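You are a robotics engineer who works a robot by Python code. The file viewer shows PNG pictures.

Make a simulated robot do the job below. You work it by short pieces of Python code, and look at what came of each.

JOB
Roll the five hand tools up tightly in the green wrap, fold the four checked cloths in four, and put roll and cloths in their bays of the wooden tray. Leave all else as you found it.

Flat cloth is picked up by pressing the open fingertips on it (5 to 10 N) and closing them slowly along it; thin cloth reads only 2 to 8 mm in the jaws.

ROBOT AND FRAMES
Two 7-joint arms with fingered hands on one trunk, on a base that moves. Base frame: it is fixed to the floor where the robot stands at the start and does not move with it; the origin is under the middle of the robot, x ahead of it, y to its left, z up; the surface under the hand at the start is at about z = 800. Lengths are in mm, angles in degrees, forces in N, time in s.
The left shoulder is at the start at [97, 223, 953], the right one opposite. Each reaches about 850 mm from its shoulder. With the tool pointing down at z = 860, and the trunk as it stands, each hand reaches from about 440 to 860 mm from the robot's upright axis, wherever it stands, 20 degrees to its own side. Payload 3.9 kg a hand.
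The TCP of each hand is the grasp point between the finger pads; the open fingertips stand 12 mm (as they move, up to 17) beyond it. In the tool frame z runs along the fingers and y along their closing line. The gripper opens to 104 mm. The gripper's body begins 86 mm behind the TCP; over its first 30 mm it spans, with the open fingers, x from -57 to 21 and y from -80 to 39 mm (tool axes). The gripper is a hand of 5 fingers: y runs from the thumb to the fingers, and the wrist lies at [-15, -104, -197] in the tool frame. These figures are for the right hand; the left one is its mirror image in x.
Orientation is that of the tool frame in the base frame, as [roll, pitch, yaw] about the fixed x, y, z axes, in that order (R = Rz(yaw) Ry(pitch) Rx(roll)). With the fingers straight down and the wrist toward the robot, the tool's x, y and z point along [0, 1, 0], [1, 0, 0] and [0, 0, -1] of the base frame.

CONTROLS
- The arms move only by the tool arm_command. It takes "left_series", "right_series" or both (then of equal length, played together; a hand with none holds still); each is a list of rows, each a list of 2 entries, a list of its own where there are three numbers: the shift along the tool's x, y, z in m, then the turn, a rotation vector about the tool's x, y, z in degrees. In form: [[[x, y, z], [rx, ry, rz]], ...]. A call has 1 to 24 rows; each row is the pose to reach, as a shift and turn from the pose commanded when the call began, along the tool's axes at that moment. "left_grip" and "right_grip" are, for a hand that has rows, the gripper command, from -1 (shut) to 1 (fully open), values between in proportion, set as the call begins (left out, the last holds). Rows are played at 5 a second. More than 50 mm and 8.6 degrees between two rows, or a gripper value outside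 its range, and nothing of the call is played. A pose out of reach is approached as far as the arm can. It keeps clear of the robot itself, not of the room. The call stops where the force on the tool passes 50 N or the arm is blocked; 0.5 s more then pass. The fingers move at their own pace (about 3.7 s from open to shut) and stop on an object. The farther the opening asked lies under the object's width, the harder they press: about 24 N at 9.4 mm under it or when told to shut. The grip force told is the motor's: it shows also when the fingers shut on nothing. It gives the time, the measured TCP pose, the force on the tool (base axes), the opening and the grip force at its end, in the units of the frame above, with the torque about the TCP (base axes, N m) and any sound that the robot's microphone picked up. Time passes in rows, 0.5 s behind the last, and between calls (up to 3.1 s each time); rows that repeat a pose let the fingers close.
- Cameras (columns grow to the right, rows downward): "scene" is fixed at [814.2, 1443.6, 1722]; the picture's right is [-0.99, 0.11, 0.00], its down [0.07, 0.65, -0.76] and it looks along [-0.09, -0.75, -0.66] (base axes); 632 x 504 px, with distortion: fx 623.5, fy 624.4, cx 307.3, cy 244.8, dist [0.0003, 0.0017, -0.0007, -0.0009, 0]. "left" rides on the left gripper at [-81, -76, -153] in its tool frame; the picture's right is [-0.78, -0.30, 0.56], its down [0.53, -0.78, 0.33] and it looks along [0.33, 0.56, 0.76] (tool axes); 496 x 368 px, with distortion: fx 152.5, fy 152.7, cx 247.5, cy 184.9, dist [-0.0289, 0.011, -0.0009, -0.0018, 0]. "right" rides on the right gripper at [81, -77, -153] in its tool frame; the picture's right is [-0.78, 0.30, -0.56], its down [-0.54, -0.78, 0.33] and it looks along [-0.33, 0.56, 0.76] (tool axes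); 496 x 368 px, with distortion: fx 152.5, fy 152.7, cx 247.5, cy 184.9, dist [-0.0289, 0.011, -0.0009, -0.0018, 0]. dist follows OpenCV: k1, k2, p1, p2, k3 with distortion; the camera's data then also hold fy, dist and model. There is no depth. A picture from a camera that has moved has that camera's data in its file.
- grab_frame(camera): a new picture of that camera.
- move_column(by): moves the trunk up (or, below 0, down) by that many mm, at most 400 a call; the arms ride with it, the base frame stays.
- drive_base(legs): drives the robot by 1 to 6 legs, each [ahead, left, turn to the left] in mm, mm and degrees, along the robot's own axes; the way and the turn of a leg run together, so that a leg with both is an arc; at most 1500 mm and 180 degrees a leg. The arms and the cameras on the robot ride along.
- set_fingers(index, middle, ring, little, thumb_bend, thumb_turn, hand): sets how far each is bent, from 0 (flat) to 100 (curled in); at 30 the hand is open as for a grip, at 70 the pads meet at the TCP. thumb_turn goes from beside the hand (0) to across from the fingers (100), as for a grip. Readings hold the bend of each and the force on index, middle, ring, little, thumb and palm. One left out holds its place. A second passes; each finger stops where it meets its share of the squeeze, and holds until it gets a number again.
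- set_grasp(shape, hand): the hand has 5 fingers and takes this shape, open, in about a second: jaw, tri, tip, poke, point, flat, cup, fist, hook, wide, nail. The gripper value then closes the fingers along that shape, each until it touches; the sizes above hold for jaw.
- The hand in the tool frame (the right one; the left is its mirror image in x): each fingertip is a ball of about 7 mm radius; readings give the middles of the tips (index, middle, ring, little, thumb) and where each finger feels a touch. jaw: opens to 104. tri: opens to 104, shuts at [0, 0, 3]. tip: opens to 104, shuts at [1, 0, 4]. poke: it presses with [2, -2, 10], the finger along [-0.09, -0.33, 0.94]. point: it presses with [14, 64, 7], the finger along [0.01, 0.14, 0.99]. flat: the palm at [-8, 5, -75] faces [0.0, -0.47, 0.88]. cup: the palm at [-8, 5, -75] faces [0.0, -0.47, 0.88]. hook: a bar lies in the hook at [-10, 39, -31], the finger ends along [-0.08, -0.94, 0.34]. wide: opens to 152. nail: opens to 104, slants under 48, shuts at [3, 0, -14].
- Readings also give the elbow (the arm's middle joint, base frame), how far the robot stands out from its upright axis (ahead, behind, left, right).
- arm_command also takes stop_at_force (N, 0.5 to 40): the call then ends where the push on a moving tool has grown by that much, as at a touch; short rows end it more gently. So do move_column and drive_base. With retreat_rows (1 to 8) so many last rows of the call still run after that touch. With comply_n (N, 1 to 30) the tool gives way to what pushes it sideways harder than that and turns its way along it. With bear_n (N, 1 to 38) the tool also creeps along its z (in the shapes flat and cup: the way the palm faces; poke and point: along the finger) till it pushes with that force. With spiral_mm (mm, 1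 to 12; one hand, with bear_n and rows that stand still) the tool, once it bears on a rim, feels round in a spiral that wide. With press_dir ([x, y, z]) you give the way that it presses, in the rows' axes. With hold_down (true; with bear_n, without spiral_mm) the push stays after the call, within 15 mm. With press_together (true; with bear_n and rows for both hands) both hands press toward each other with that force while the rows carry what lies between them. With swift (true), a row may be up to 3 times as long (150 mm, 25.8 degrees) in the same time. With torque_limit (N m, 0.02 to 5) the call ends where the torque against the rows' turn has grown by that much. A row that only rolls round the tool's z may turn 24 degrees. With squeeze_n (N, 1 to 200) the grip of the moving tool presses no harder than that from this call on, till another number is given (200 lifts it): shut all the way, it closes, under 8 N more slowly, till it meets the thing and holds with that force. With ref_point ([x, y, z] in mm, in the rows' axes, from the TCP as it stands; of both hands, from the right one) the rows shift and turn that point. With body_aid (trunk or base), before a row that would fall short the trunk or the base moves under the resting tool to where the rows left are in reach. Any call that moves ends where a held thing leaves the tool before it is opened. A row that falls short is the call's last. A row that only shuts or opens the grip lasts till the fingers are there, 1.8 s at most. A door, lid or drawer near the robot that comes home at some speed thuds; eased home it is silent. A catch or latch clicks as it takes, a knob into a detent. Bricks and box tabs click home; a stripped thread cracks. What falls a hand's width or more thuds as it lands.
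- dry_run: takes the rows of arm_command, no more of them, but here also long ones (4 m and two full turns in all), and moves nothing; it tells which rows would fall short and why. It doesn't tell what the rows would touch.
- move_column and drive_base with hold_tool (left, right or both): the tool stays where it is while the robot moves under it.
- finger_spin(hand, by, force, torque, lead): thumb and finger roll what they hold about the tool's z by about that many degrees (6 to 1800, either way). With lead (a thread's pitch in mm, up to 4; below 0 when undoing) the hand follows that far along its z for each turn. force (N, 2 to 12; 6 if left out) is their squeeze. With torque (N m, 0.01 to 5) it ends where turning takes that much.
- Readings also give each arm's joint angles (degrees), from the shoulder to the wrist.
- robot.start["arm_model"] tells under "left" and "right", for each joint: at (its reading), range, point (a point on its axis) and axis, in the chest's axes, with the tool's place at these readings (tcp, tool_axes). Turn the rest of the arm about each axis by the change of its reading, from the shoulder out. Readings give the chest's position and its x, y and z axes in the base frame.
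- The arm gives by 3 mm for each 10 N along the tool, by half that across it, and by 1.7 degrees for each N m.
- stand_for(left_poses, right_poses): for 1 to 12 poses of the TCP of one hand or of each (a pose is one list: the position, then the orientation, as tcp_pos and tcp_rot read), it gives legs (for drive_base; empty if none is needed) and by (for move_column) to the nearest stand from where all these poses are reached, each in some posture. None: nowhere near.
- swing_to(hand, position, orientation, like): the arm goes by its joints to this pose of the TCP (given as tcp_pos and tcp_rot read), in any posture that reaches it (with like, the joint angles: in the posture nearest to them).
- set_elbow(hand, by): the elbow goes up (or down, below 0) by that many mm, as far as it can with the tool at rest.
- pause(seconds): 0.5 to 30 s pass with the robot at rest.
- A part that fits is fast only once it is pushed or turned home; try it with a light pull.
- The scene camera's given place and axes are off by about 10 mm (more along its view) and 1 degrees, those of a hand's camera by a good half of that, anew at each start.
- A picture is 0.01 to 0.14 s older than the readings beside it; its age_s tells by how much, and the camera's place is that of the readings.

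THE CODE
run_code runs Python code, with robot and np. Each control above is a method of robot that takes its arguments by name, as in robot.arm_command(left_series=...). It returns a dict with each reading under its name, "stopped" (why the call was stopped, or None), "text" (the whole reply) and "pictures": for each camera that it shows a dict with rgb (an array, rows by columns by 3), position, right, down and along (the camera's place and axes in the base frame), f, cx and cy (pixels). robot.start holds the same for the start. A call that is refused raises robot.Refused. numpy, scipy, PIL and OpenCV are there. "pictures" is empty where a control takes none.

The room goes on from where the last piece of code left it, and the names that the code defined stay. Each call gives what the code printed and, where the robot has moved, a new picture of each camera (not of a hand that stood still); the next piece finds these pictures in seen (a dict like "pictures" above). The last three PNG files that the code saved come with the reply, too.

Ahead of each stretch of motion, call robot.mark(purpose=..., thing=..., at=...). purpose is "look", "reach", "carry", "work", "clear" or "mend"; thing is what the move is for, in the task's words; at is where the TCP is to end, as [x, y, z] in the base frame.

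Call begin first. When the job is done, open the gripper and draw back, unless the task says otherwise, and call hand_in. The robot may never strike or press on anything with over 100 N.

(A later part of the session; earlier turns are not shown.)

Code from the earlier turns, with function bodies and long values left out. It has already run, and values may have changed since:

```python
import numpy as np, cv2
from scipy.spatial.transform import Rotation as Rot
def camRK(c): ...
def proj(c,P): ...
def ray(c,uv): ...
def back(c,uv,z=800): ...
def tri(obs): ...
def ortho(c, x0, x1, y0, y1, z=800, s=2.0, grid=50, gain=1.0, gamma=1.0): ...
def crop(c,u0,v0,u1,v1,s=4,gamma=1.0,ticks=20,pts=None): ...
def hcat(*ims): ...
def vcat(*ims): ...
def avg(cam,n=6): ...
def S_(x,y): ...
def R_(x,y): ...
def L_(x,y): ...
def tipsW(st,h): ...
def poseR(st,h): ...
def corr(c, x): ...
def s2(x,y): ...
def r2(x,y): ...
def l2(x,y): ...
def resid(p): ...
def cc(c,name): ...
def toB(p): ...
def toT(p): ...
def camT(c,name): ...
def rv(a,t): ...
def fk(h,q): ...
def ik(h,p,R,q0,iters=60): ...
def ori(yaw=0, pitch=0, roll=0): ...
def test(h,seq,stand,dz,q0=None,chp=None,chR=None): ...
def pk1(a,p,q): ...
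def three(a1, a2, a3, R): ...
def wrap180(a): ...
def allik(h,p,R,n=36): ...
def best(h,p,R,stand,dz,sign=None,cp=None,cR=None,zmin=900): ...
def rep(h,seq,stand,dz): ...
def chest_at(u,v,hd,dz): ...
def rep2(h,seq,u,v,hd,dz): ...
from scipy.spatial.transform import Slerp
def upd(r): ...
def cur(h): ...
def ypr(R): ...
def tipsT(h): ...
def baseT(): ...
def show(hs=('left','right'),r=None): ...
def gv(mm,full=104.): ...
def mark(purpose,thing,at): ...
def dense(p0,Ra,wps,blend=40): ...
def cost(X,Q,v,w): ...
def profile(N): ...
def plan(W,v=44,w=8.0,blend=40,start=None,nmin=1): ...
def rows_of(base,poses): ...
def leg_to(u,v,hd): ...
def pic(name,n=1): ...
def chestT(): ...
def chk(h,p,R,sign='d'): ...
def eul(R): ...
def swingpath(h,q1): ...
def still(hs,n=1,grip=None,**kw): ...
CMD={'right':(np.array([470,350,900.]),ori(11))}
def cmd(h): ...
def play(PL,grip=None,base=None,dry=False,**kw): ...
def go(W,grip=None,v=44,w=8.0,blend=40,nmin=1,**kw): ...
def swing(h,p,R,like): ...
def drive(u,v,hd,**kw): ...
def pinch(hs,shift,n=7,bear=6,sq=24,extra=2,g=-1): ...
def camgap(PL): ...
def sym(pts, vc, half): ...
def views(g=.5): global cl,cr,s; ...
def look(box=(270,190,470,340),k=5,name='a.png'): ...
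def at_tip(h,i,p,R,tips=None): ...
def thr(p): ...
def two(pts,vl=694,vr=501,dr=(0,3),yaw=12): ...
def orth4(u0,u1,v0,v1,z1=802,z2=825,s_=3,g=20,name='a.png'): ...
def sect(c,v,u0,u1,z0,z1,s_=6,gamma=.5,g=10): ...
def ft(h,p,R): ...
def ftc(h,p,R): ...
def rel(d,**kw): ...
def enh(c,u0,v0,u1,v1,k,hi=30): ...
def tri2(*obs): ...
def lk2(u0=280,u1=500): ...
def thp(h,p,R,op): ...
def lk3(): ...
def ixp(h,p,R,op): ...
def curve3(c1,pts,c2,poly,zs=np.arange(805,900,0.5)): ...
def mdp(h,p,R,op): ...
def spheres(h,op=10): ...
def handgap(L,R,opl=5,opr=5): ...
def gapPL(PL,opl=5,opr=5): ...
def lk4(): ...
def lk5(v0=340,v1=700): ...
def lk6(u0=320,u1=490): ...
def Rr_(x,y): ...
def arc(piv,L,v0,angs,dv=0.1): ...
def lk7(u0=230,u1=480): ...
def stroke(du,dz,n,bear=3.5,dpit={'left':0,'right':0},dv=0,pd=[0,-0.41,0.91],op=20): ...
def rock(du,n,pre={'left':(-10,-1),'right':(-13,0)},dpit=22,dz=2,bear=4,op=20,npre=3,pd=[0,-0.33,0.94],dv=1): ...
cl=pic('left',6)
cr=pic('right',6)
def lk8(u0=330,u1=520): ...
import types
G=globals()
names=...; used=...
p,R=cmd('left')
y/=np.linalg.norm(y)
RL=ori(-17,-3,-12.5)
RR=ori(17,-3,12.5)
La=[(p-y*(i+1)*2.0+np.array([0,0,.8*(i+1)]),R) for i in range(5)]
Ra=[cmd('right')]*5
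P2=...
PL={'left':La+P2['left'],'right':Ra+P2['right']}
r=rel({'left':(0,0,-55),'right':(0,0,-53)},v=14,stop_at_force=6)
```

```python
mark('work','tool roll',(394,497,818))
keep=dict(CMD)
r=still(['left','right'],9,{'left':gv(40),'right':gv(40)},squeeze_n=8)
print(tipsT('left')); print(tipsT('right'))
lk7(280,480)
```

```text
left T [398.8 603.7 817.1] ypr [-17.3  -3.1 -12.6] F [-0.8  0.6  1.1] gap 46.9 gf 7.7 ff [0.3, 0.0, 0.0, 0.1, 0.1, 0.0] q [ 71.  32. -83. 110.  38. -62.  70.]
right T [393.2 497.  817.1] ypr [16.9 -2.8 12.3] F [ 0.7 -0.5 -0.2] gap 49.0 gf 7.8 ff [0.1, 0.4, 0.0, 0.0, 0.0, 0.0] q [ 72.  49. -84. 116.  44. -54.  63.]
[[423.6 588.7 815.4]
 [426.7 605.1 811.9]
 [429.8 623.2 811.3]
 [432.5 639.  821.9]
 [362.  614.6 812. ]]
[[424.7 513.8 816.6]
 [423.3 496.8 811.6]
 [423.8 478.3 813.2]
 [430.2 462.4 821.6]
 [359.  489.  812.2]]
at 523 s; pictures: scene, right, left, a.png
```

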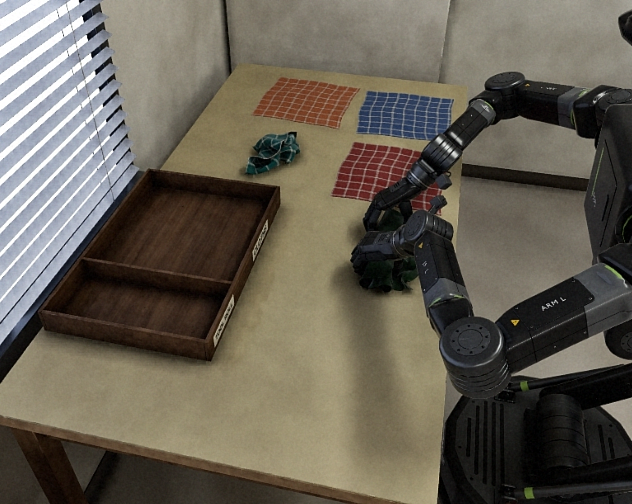

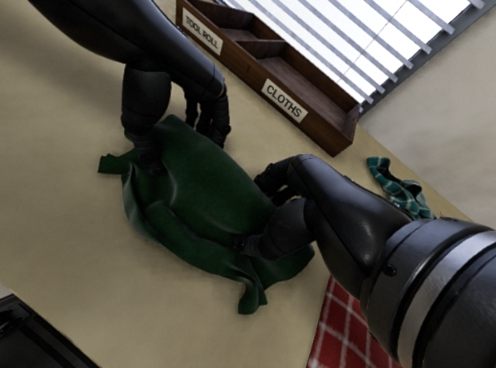

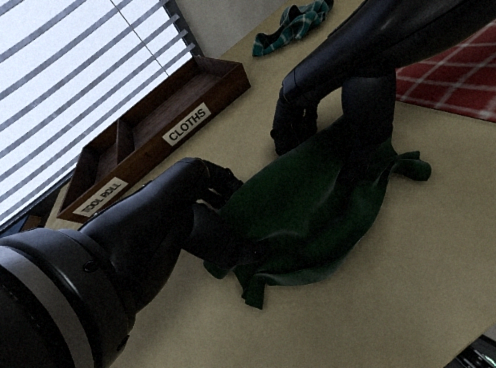

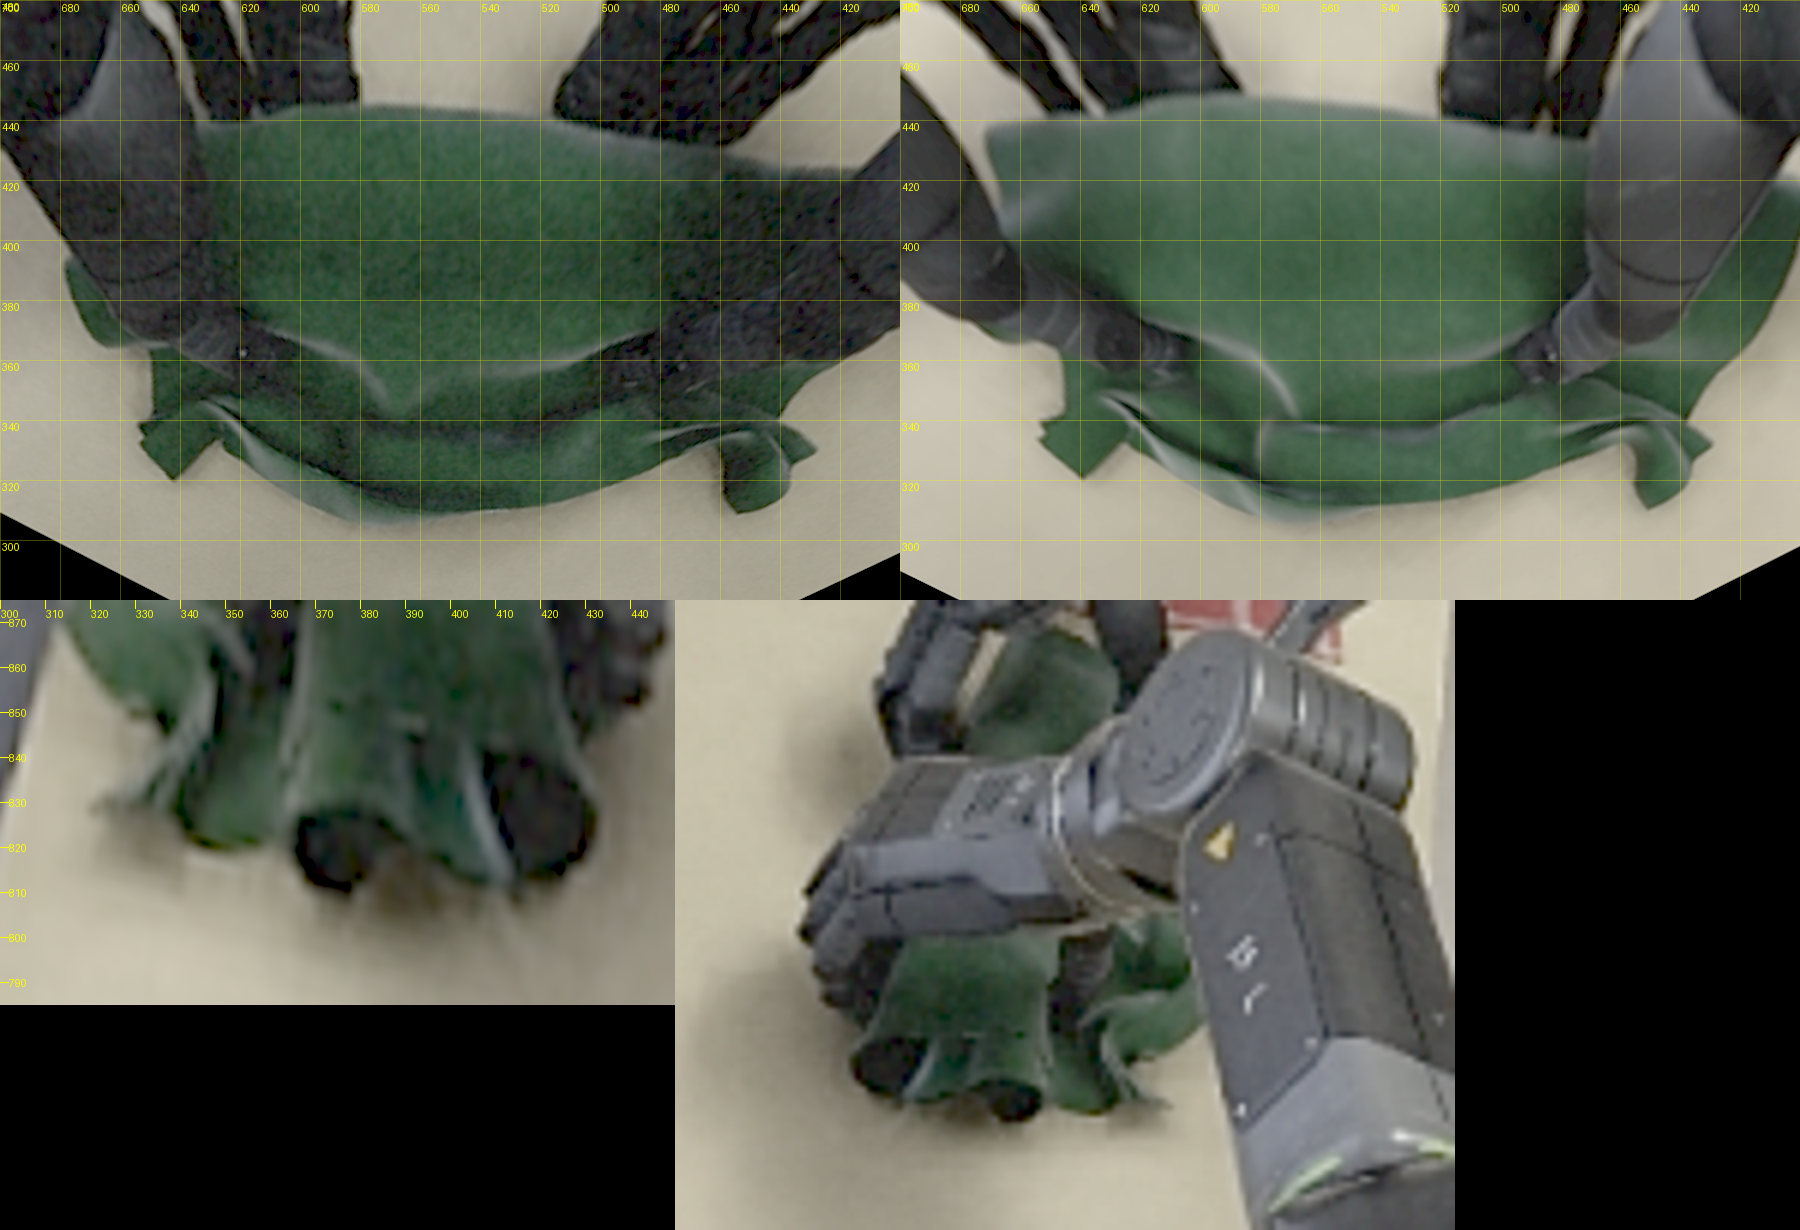

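```python
mark('work','tool roll',(394,497,848))
print({h:(cmd(h)[0],cur(h)[0]) for h in ('left','right')})
r=rel({'left':(0,0,30),'right':(0,0,30)},v=8)
print(tipsT('left')); print(tipsT('right'))
lk7(280,480)
```

```text
{'left': (array([399., 604., 817.]), array([398.8, 603.7, 817.1])), 'right': (array([394., 497., 819.]), array([393.2, 497. , 817.1]))}
STOPPED: stopped in row 6 (left hand): the held thing left the tool; the commanded pose is now the measured one
left T [398.9 604.1 847.2] ypr [-17.3  -3.  -12.6] F [-0.2  0.3  0. ] gap 33.9 gf 0.0 ff [0.0, 0.0, 0.1, 0.0, 0.0, 0.1] q [ 75.  33. -82. 111.  42. -64.  70.]
right T [392.8 496.9 846.9] ypr [17.1 -2.9 12.3] F [-0.3 -0.2 -1. ] gap 31.5 gf 0.6 ff [0.0, 0.1, 0.0, 0.0, 0.0, 0.0] q [ 75.  50. -82. 118.  48. -57.  62.]
[[422.2 589.8 845.8]
 [425.  605.6 842.3]
 [433.  622.4 843.6]
 [435.6 639.1 851. ]
 [372.5 611.1 842.5]]
[[414.2 510.3 846.9]
 [412.8 492.9 841.7]
 [416.7 475.5 841.5]
 [423.7 460.9 849.9]
 [366.8 489.7 842.1]]
at 525 s; pictures: scene, right, left, a.png
```

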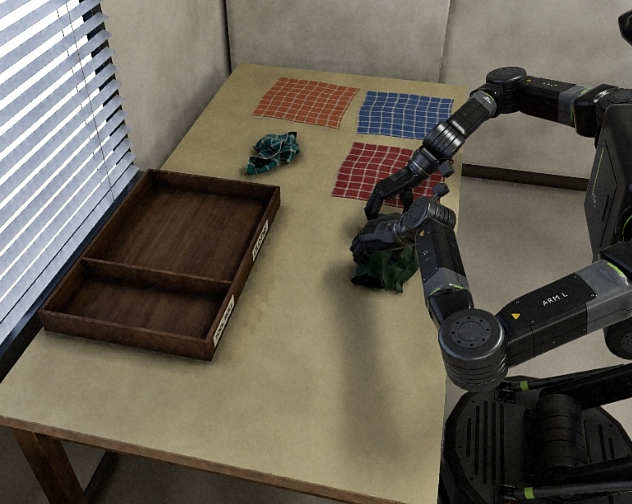

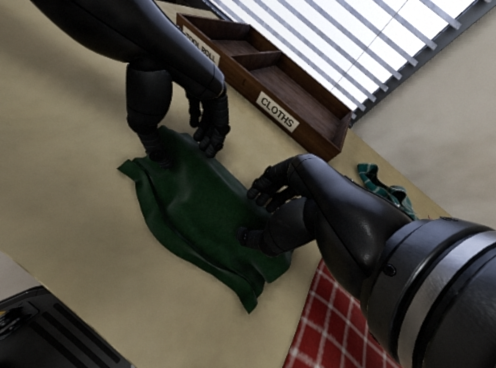

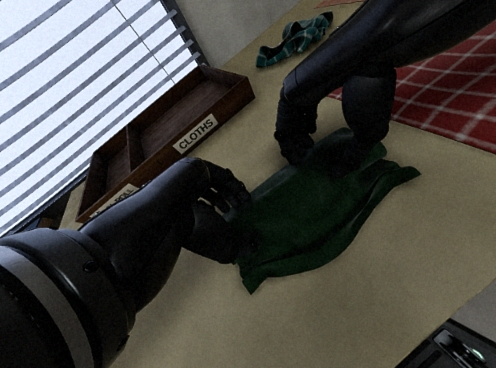

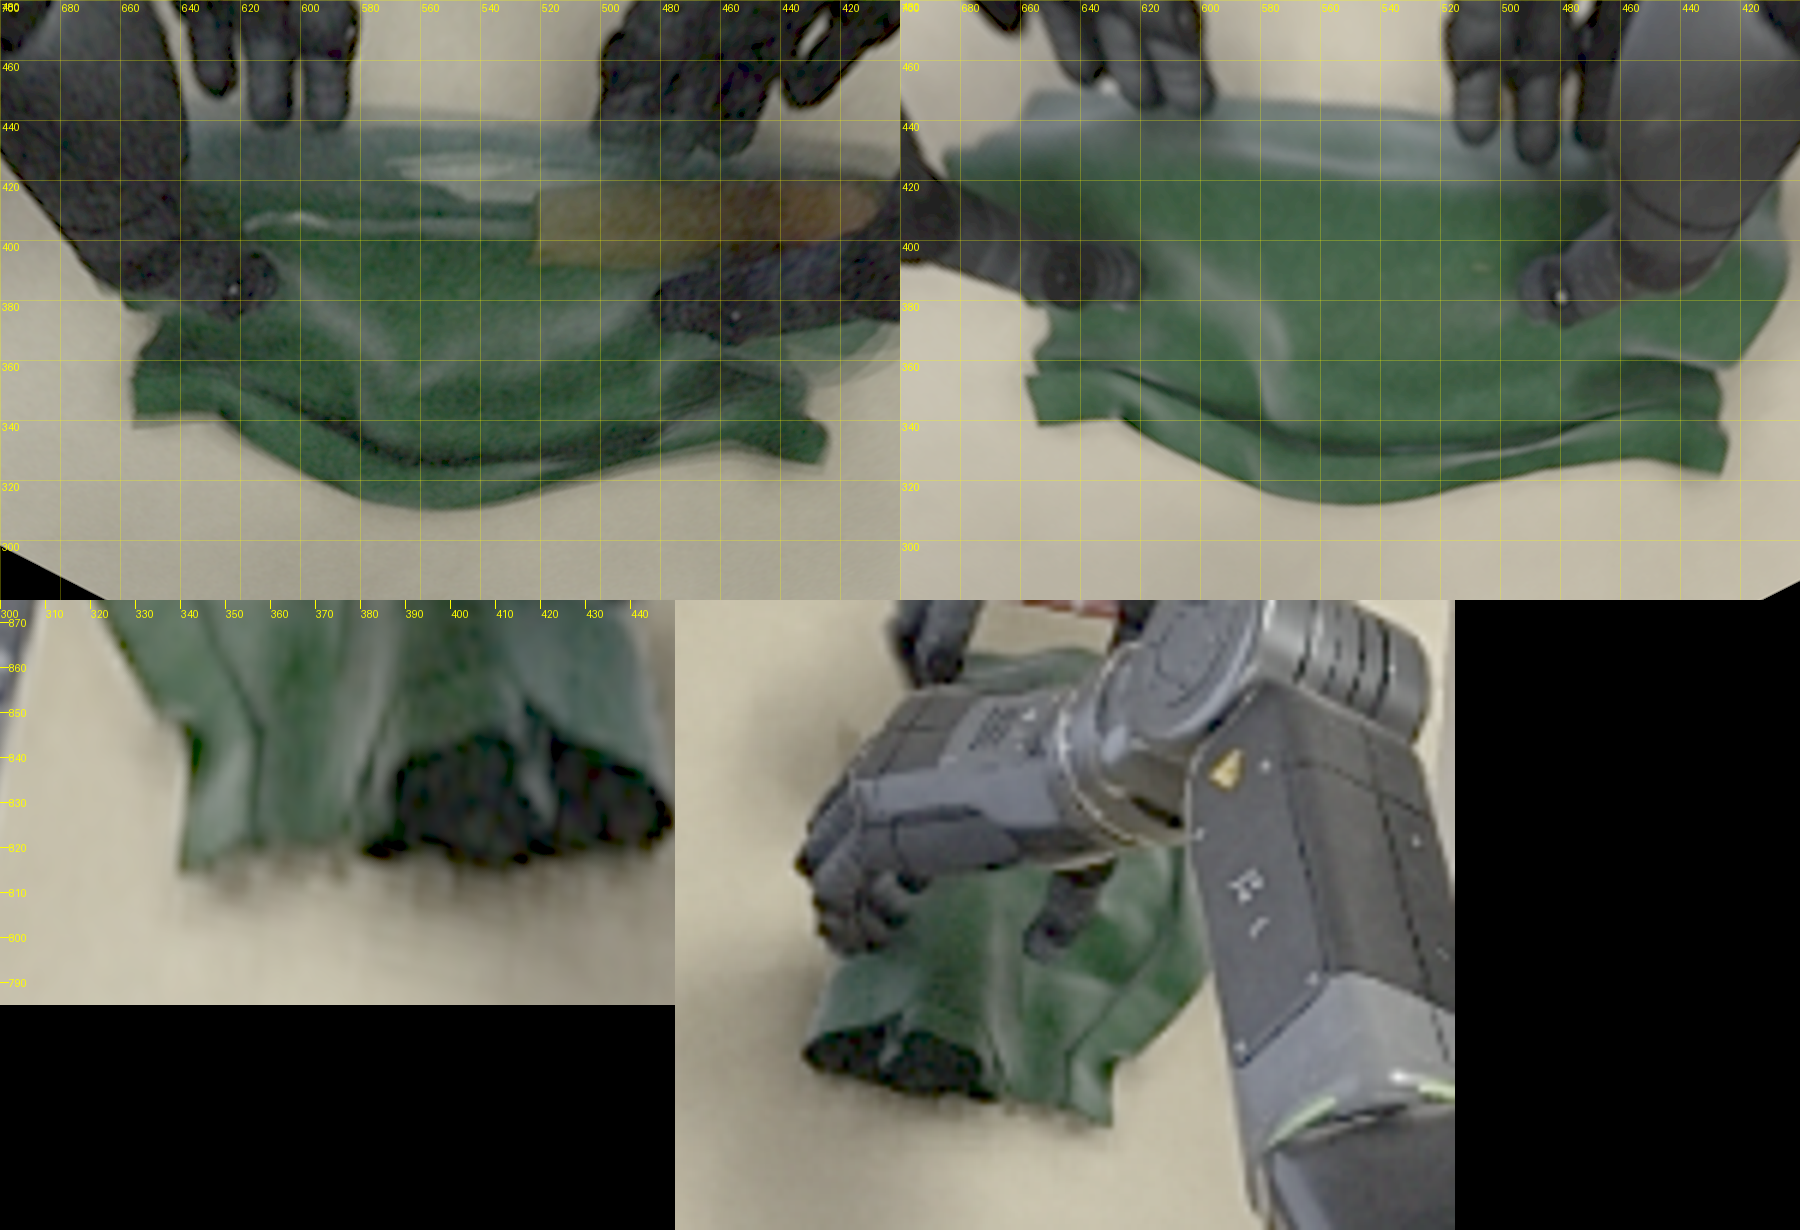

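```python
CMD.clear()
lk7(280,480)
vcat(hcat(crop(cl,170,90,440,320,s=3.4,gamma=.45,ticks=0),crop(cr,90,90,360,320,s=3.4,gamma=.45,ticks=0))).save('b.png')
```

```text
at 525 s; pictures: a.png, b.png
```

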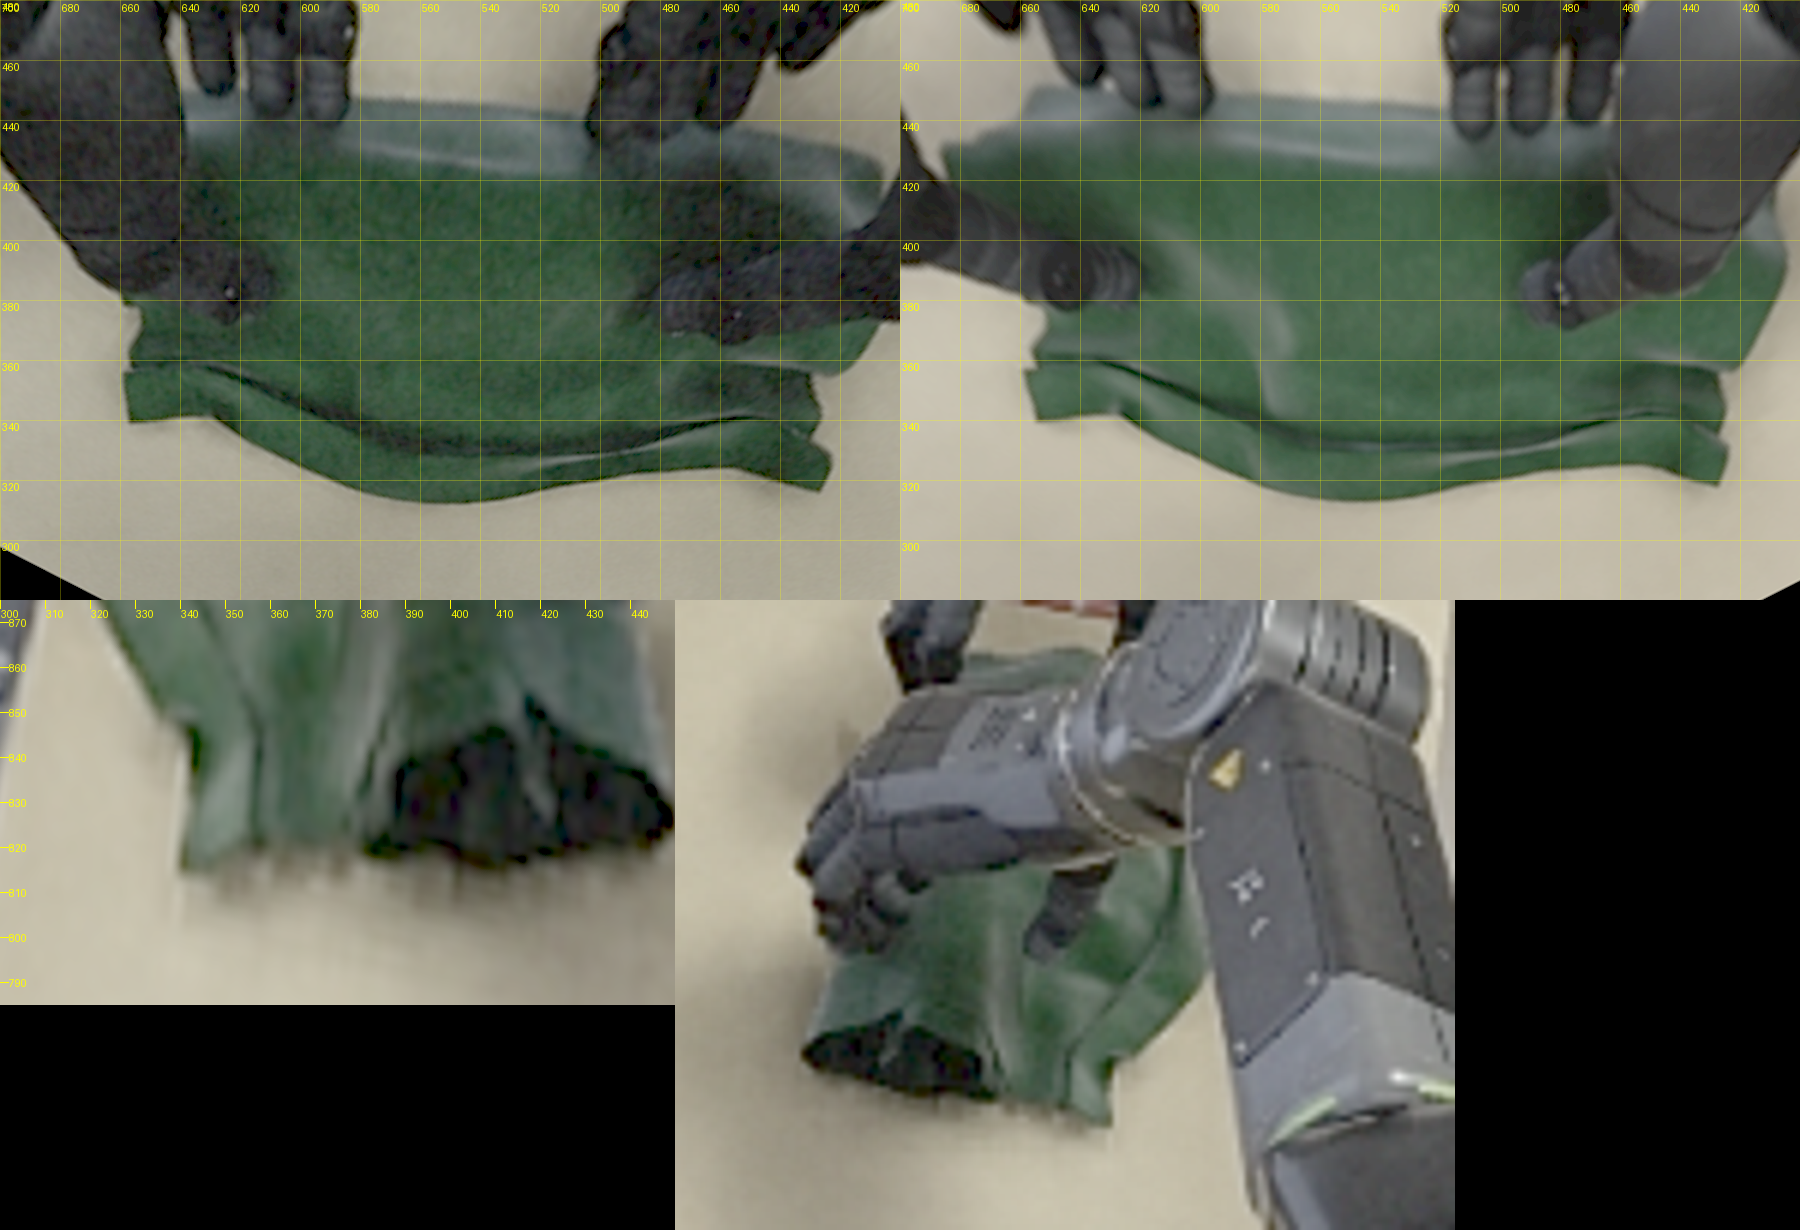

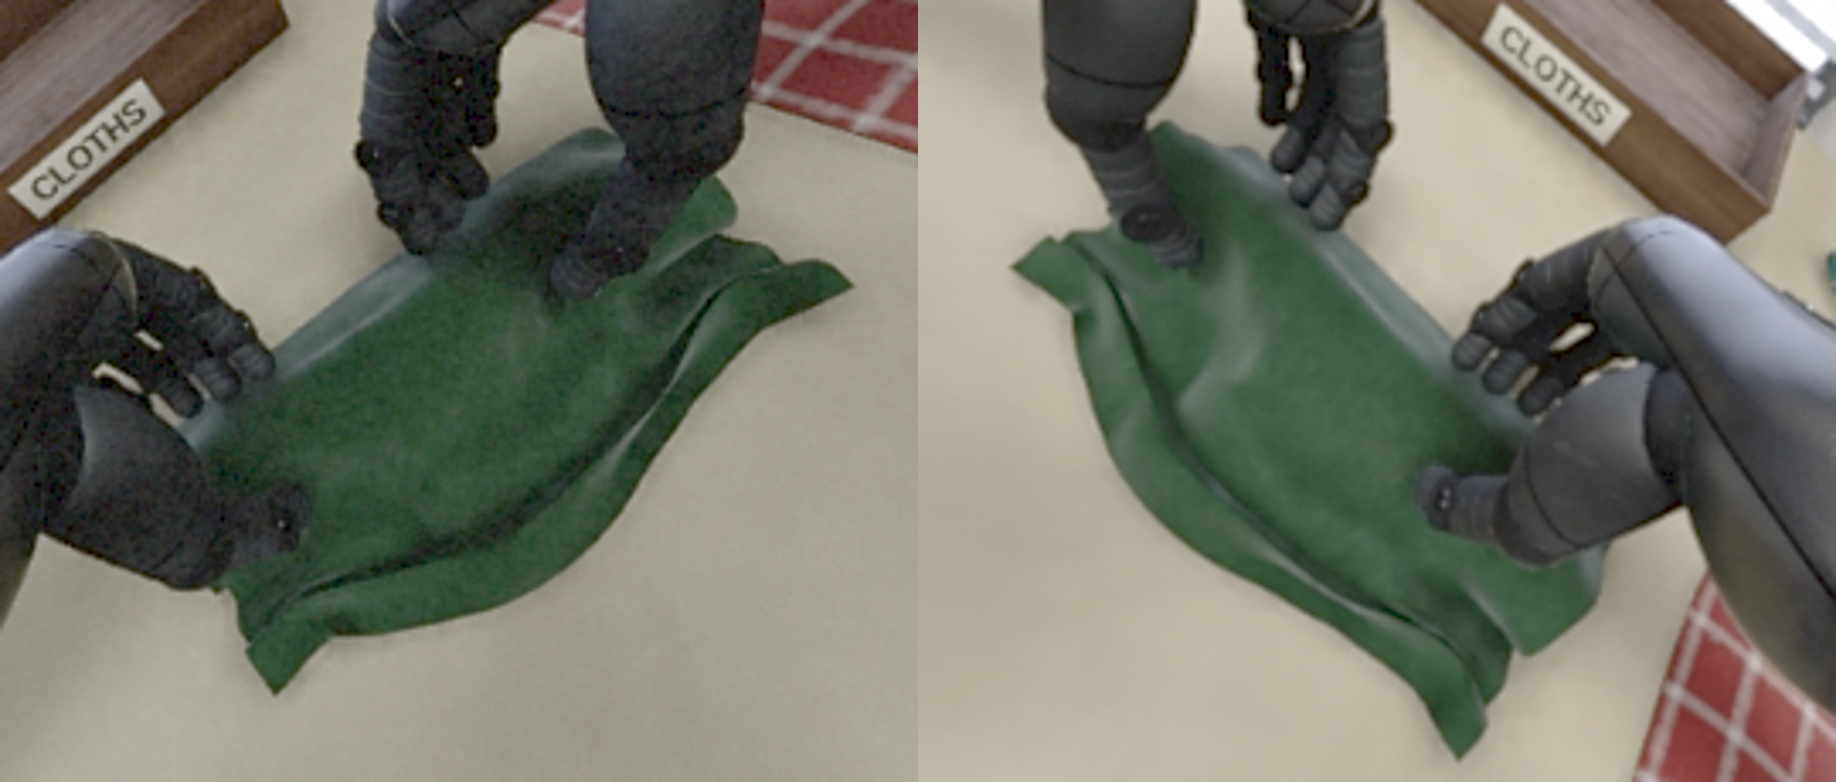

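```python
mark('mend','tool roll',(403,495,814))
RL=ori(-25.5,-2.5,-8.5); RR=ori(18.5,-2.5,8.5)
def tipsAt(h,p,R,op):
    sg=1 if h=='right' else -1
    o=op/2+8
    return np.array([p+R@np.array([sg*x,y,z]) for x,y,z in ((6,o,3),(-11,o,4),(-28,o+1,0),(-43,o-2,-19),(0,-o,2))])
pL=np.array([414,607,813.6]); pR=np.array([403,495,813.6])
print(tipsAt('left',pL,RL,93)); print(tipsAt('right',pR,RR,93))
print(handgap((pL,RL),(pR,RR),93,93))
n=10
PL={}
for h,p,R in (('left',pL,RL),('right',pR,RR)):
    p0,Q0=cur(h)
    sl=Slerp([0,1],Rot.from_matrix([Q0,R]))
    top=p+np.array([0,0,40])
    PL[h]=[(p0+(top-p0)*np.array([f,f,min(1,3*f)]),sl(f).as_matrix()) for f in np.linspace(1/n,1,n)]
print(gapPL(PL,60,60))
r=play(PL,grip={'left':gv(92),'right':gv(92)})
print(tipsT('left')); print(tipsT('right'))
lk7(280,480)
```

```text
[[460.5 577.8 813.9]
 [467.8 592.7 810.4]
 [476.1 608.  811.9]
 [480.4 625.6 828.3]
 [364.8 630.1 809.2]]
[[452.7 518.4 813.9]
 [458.1 502.6 810.4]
 [464.5 486.4 811.9]
 [466.6 468.5 828.3]
 [351.4 478.  809.2]]
(np.float64(25.3), 34, 34)
(np.float64(25.3), 34, 34)
left T [414.  606.9 852.9] ypr [-25.4  -2.2  -8.5] F [-0.1  0.2  0.3] gap 95.9 gf 0.0 ff [0.0, 0.0, 0.1, 0.0, 0.0, 0.1] q [ 78.  32. -83. 107.  50. -61.  57.]
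right T [403.2 494.7 854. ] ypr [18.5 -2.5  8.6] F [-0.3 -0.4 -0.3] gap 93.8 gf 0.0 ff [0.1, 0.1, 0.1, 0.1, 0.0, 0.0] q [ 78.  48. -82. 116.  50. -60.  59.]
[[460.5 577.6 851.7]
 [466.5 593.5 849.1]
 [474.1 608.6 849.8]
 [481.  625.5 864.9]
 [365.8 630.1 848.1]]
[[450.8 518.  853.1]
 [456.7 501.8 850.8]
 [463.7 486.1 851.5]
 [466.6 469.  866.7]
 [352.6 479.  848.9]]
at 528 s; pictures: scene, right, left, a.png
```

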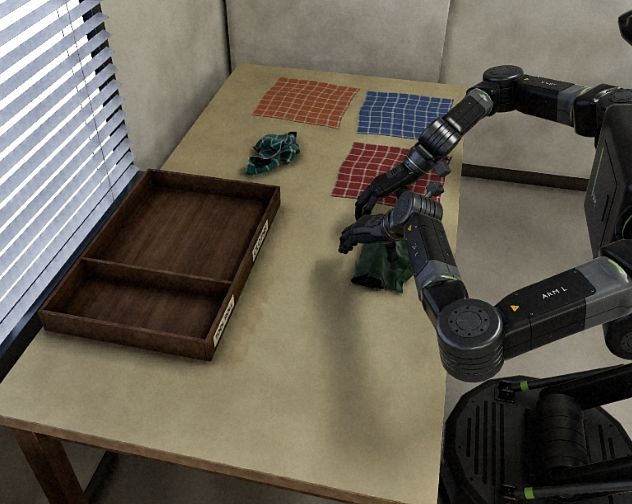

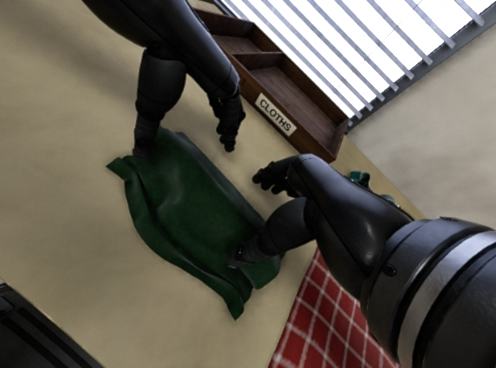

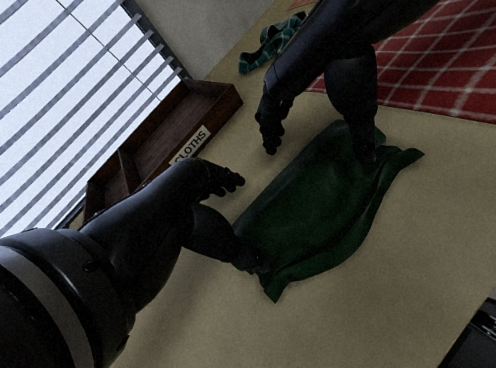

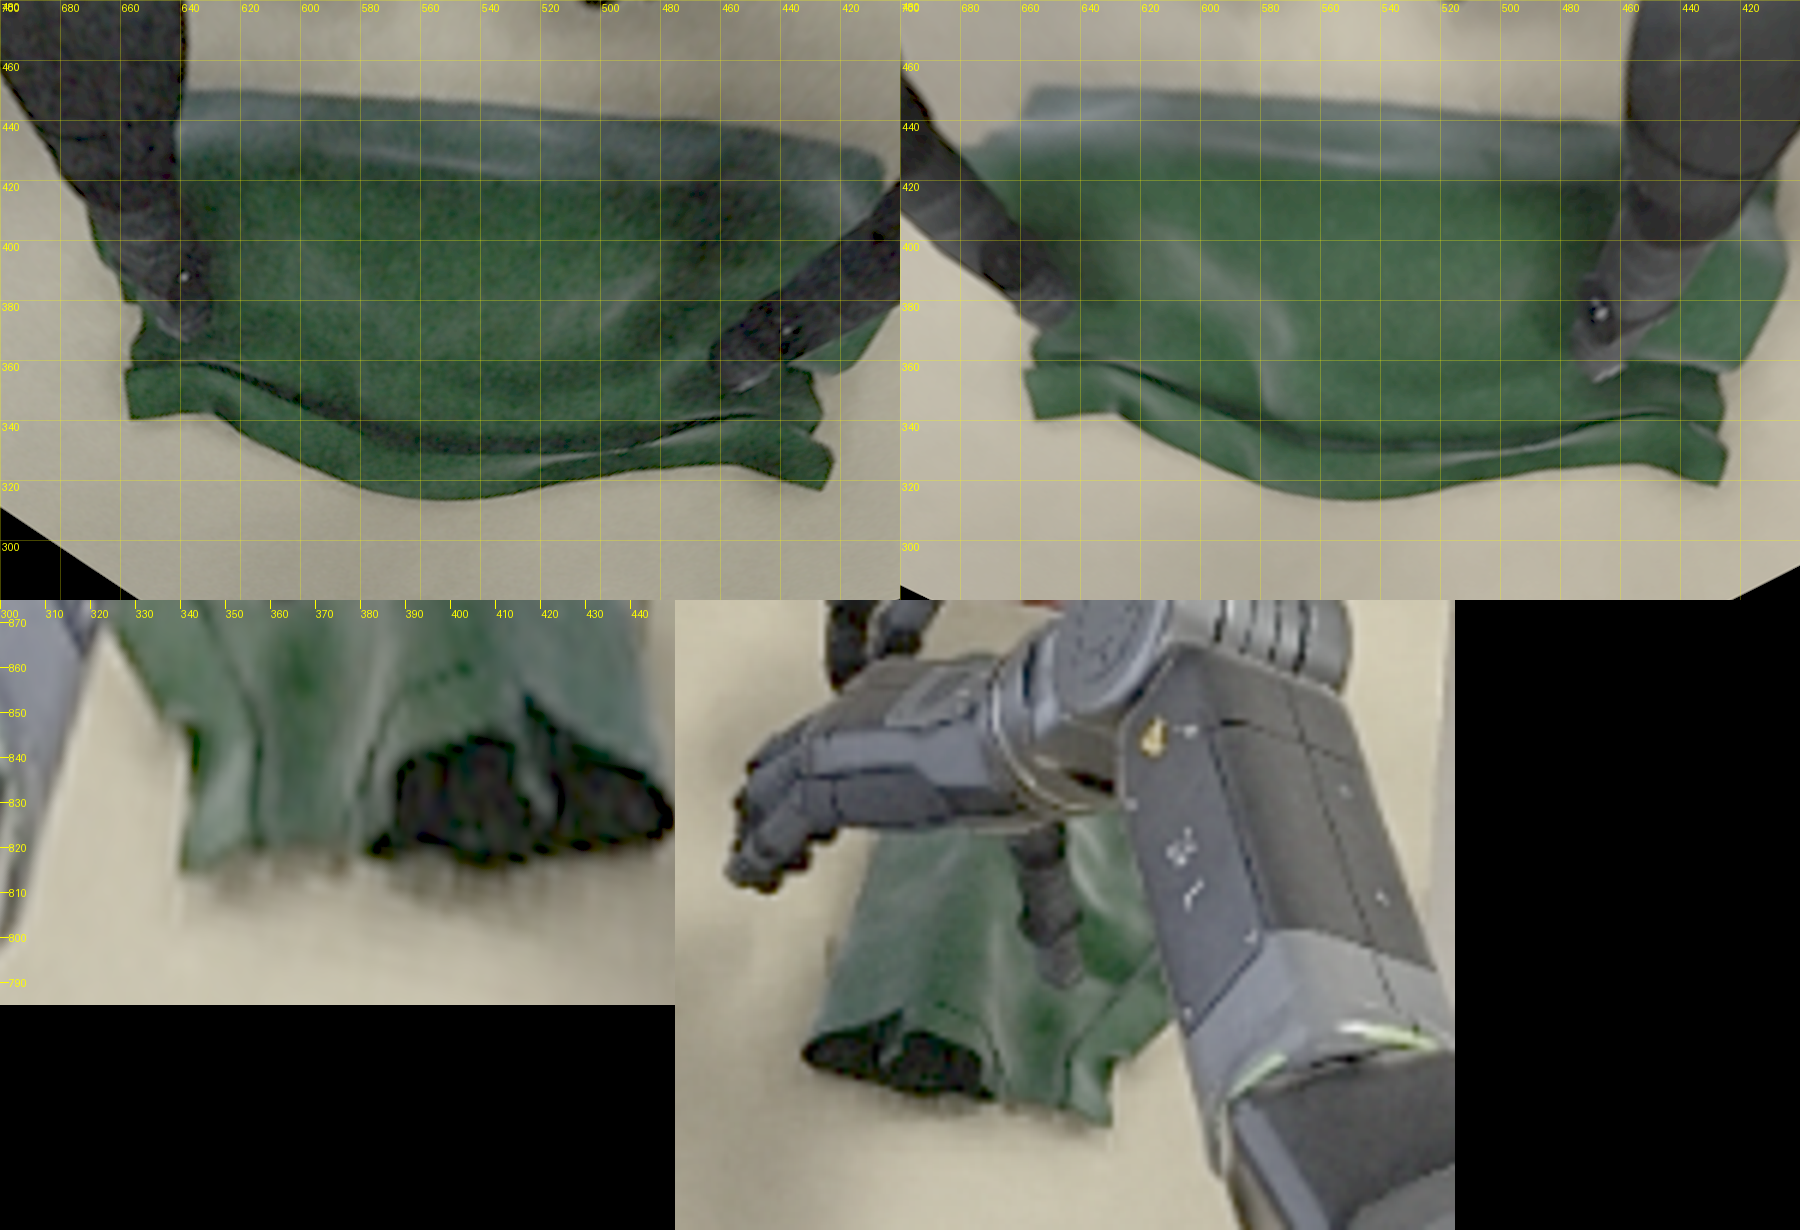

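```python
pL=np.array([413,604,814.6]); pR=np.array([402.5,498,814.2])
r=go({'left':[(pL,RL)],'right':[(pR,RR)]},v=14,stop_at_force=5)
print(r['stopped']); print(tipsT('left')); print(tipsT('right'))
if not r['stopped'] and max(tipsT('left')[4,2],tipsT('right')[4,2])<812:
    r=still(['left','right'],9,{'left':-1,'right':-1},squeeze_n=11)
    print(tipsT('left')); print(tipsT('right'))
lk7(280,480)
```

```text
left T [413.  603.8 814.5] ypr [-25.4  -2.2  -8.6] F [0.2 0.2 0.4] gap 95.9 gf 0.0 ff [0.0, 0.0, 0.1, 0.1, 0.1, 0.0] q [ 74.  31. -84. 104.  45. -58.  58.]
right T [402.9 498.2 814.4] ypr [18.5 -2.4  8.6] F [-0.  -0.6 -0.3] gap 93.8 gf 0.0 ff [0.1, 0.1, 0.0, 0.0, 0.0, 0.0] q [ 73.  47. -84. 114.  44. -56.  60.]
None
[[459.5 574.5 813.3]
 [465.5 590.3 810.7]
 [473.1 605.5 811.4]
 [480.  622.4 826.4]
 [364.9 627.  809.7]]
[[450.5 521.5 813.4]
 [456.4 505.3 811.1]
 [463.4 489.6 811.8]
 [466.4 472.5 827. ]
 [352.3 482.4 809.3]]
left T [413.  603.7 815.1] ypr [-25.3  -2.2  -8.5] F [ 0.4 -0.7  2.2] gap 2.1 gf 11.3 ff [0.1, 0.0, 0.0, 0.0, 0.5, 0.1] q [ 74.  31. -84. 104.  45. -59.  58.]
right T [402.2 498.3 815.3] ypr [18.4 -2.6  8.7] F [0.5 0.1 2.1] gap 13.6 gf 11.1 ff [0.5, 0.1, 0.0, 0.0, 0.0, 0.0] q [ 73.  47. -84. 114.  44. -56.  60.]
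[[416.  595.4 811. ]
 [418.1 612.8 809.6]
 [424.6 629.5 810.1]
 [433.5 642.2 820.7]
 [388.  614.9 809.6]]
[[414.  509.1 811.8]
 [410.6 488.4 808.4]
 [411.4 472.1 809.5]
 [419.3 457.4 821.3]
 [375.2 493.2 811.7]]
at 536 s; pictures: scene, right, left, a.png
```

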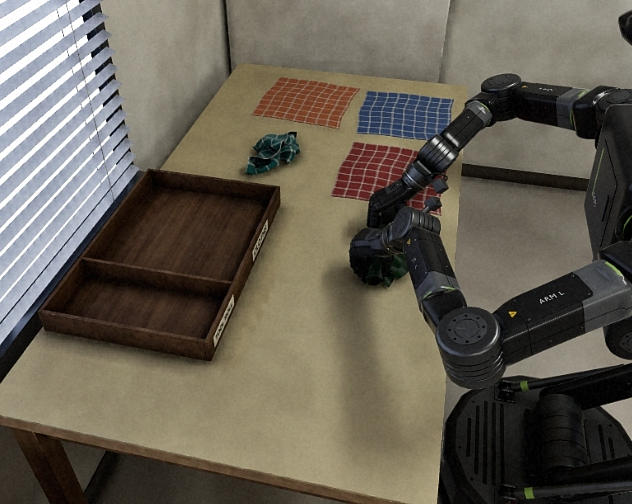

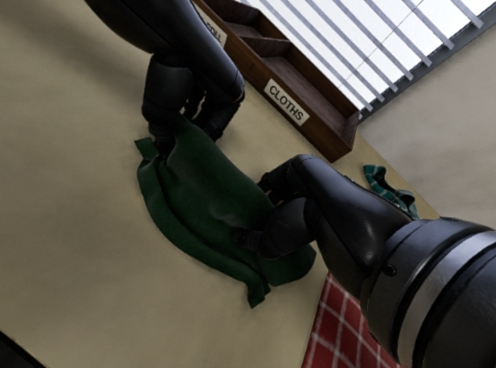

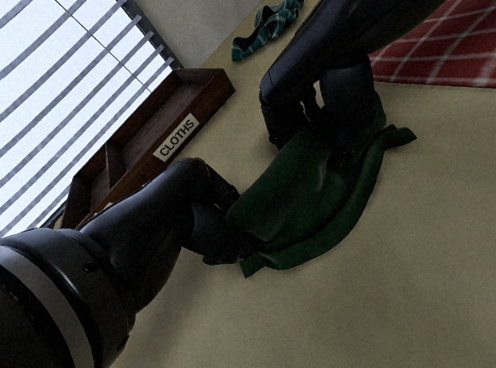

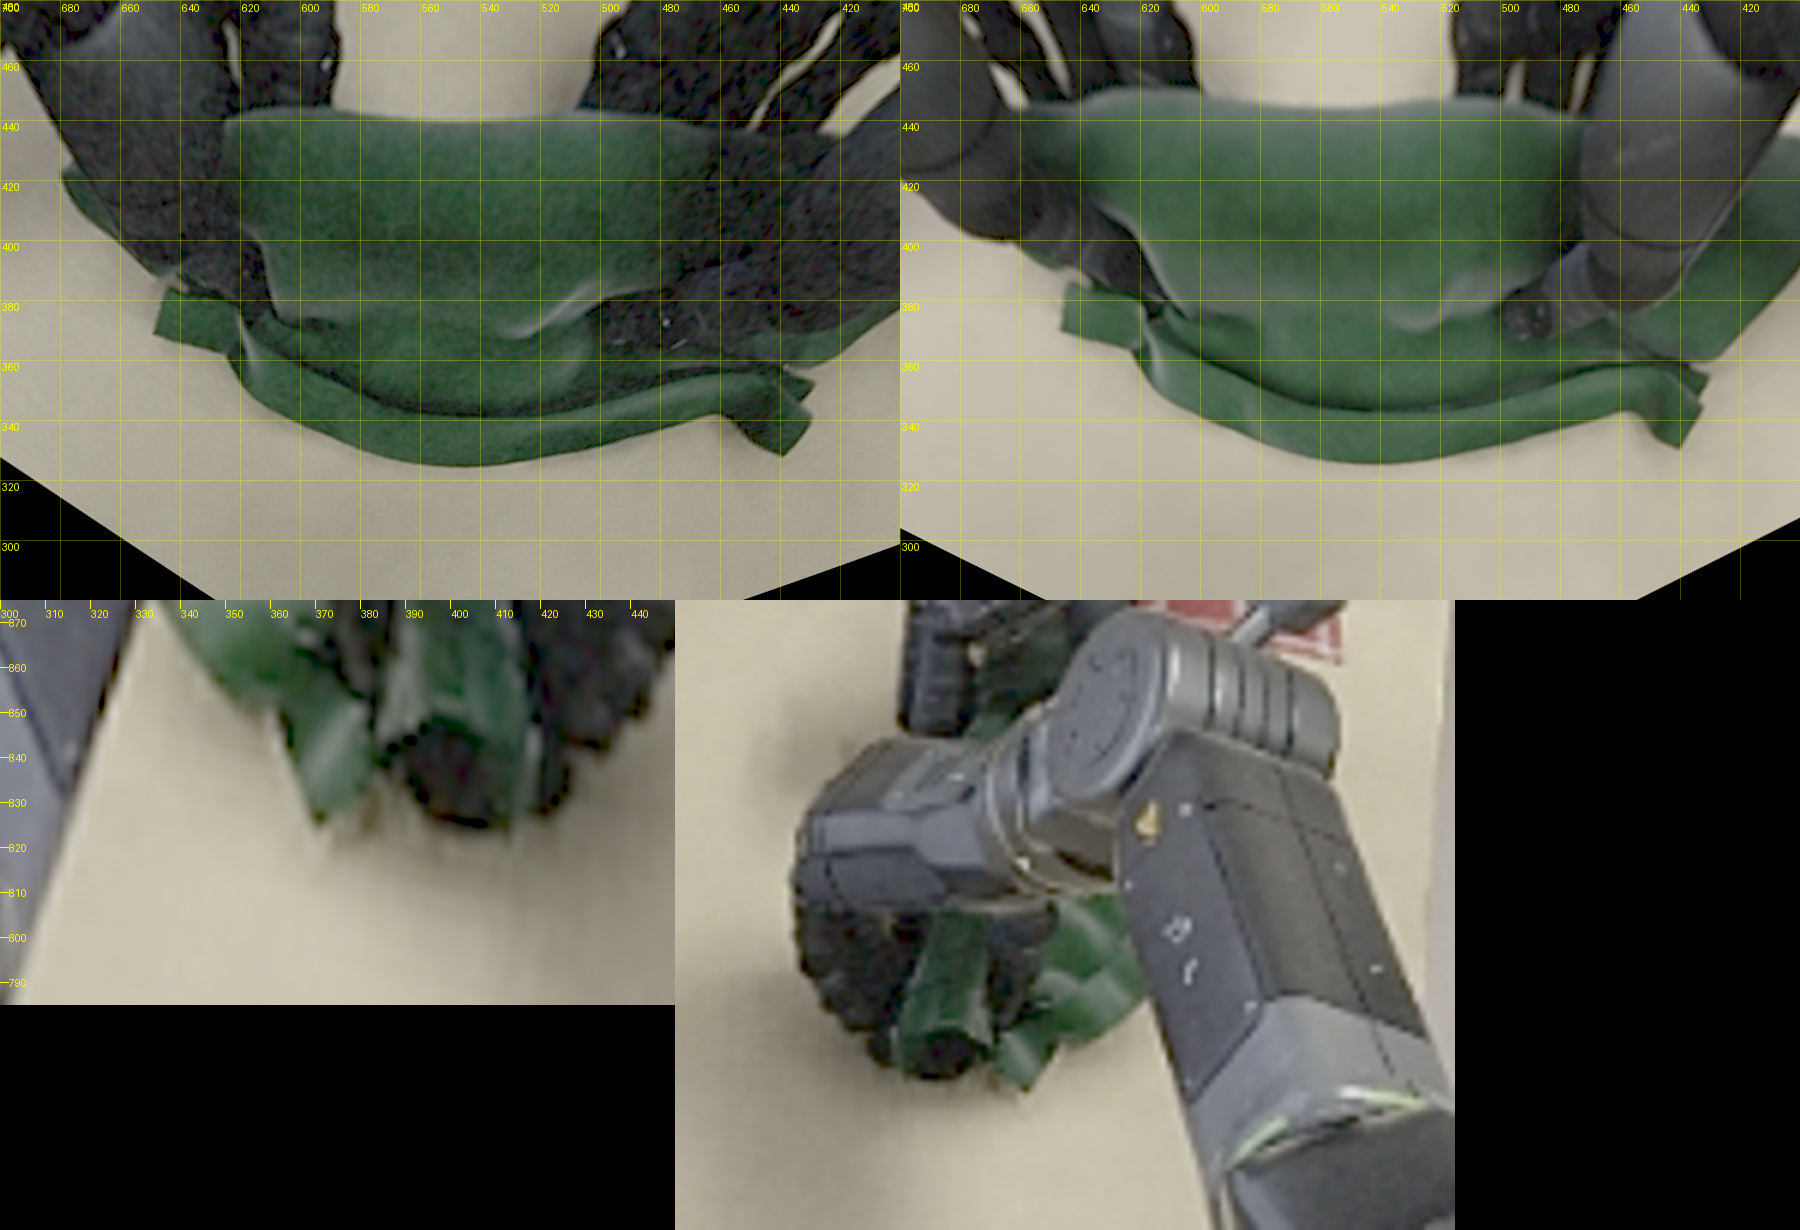

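```python
mark('work','tool roll',(418,498,870))
r=rel({'left':[(3,0,25),(15,0,56)],'right':[(3,0,25),(15,0,56)]},v=10)
print(r['stopped']); print(tipsT('left')); print(tipsT('right'))
lk7(300,500)
```

```text
left T [428.5 603.9 871. ] ypr [-25.2  -2.4  -8.4] F [ 0.3 -0.  -0.6] gap 1.8 gf 11.3 ff [0.4, 0.0, 0.0, 0.1, 0.7, 0.0] q [ 81.  31. -82. 104.  52. -62.  55.]
right T [417.5 497.9 869.8] ypr [18.4 -2.3  8.6] F [-0.4  0.1 -1.2] gap 12.2 gf 10.8 ff [0.0, 0.1, 0.0, 0.0, 0.1, 0.0] q [ 80.  46. -82. 113.  53. -60.  57.]
None
[[431.5 595.6 866.9]
 [433.6 613.  865.5]
 [440.1 629.7 866.1]
 [448.9 642.4 876.7]
 [403.5 615.1 865.4]]
[[428.2 508.8 867.1]
 [422.8 489.2 863. ]
 [426.6 471.7 864.1]
 [432.7 456.7 875.8]
 [388.8 491.7 865.4]]
at 539 s; pictures: scene, right, left, a.png
```

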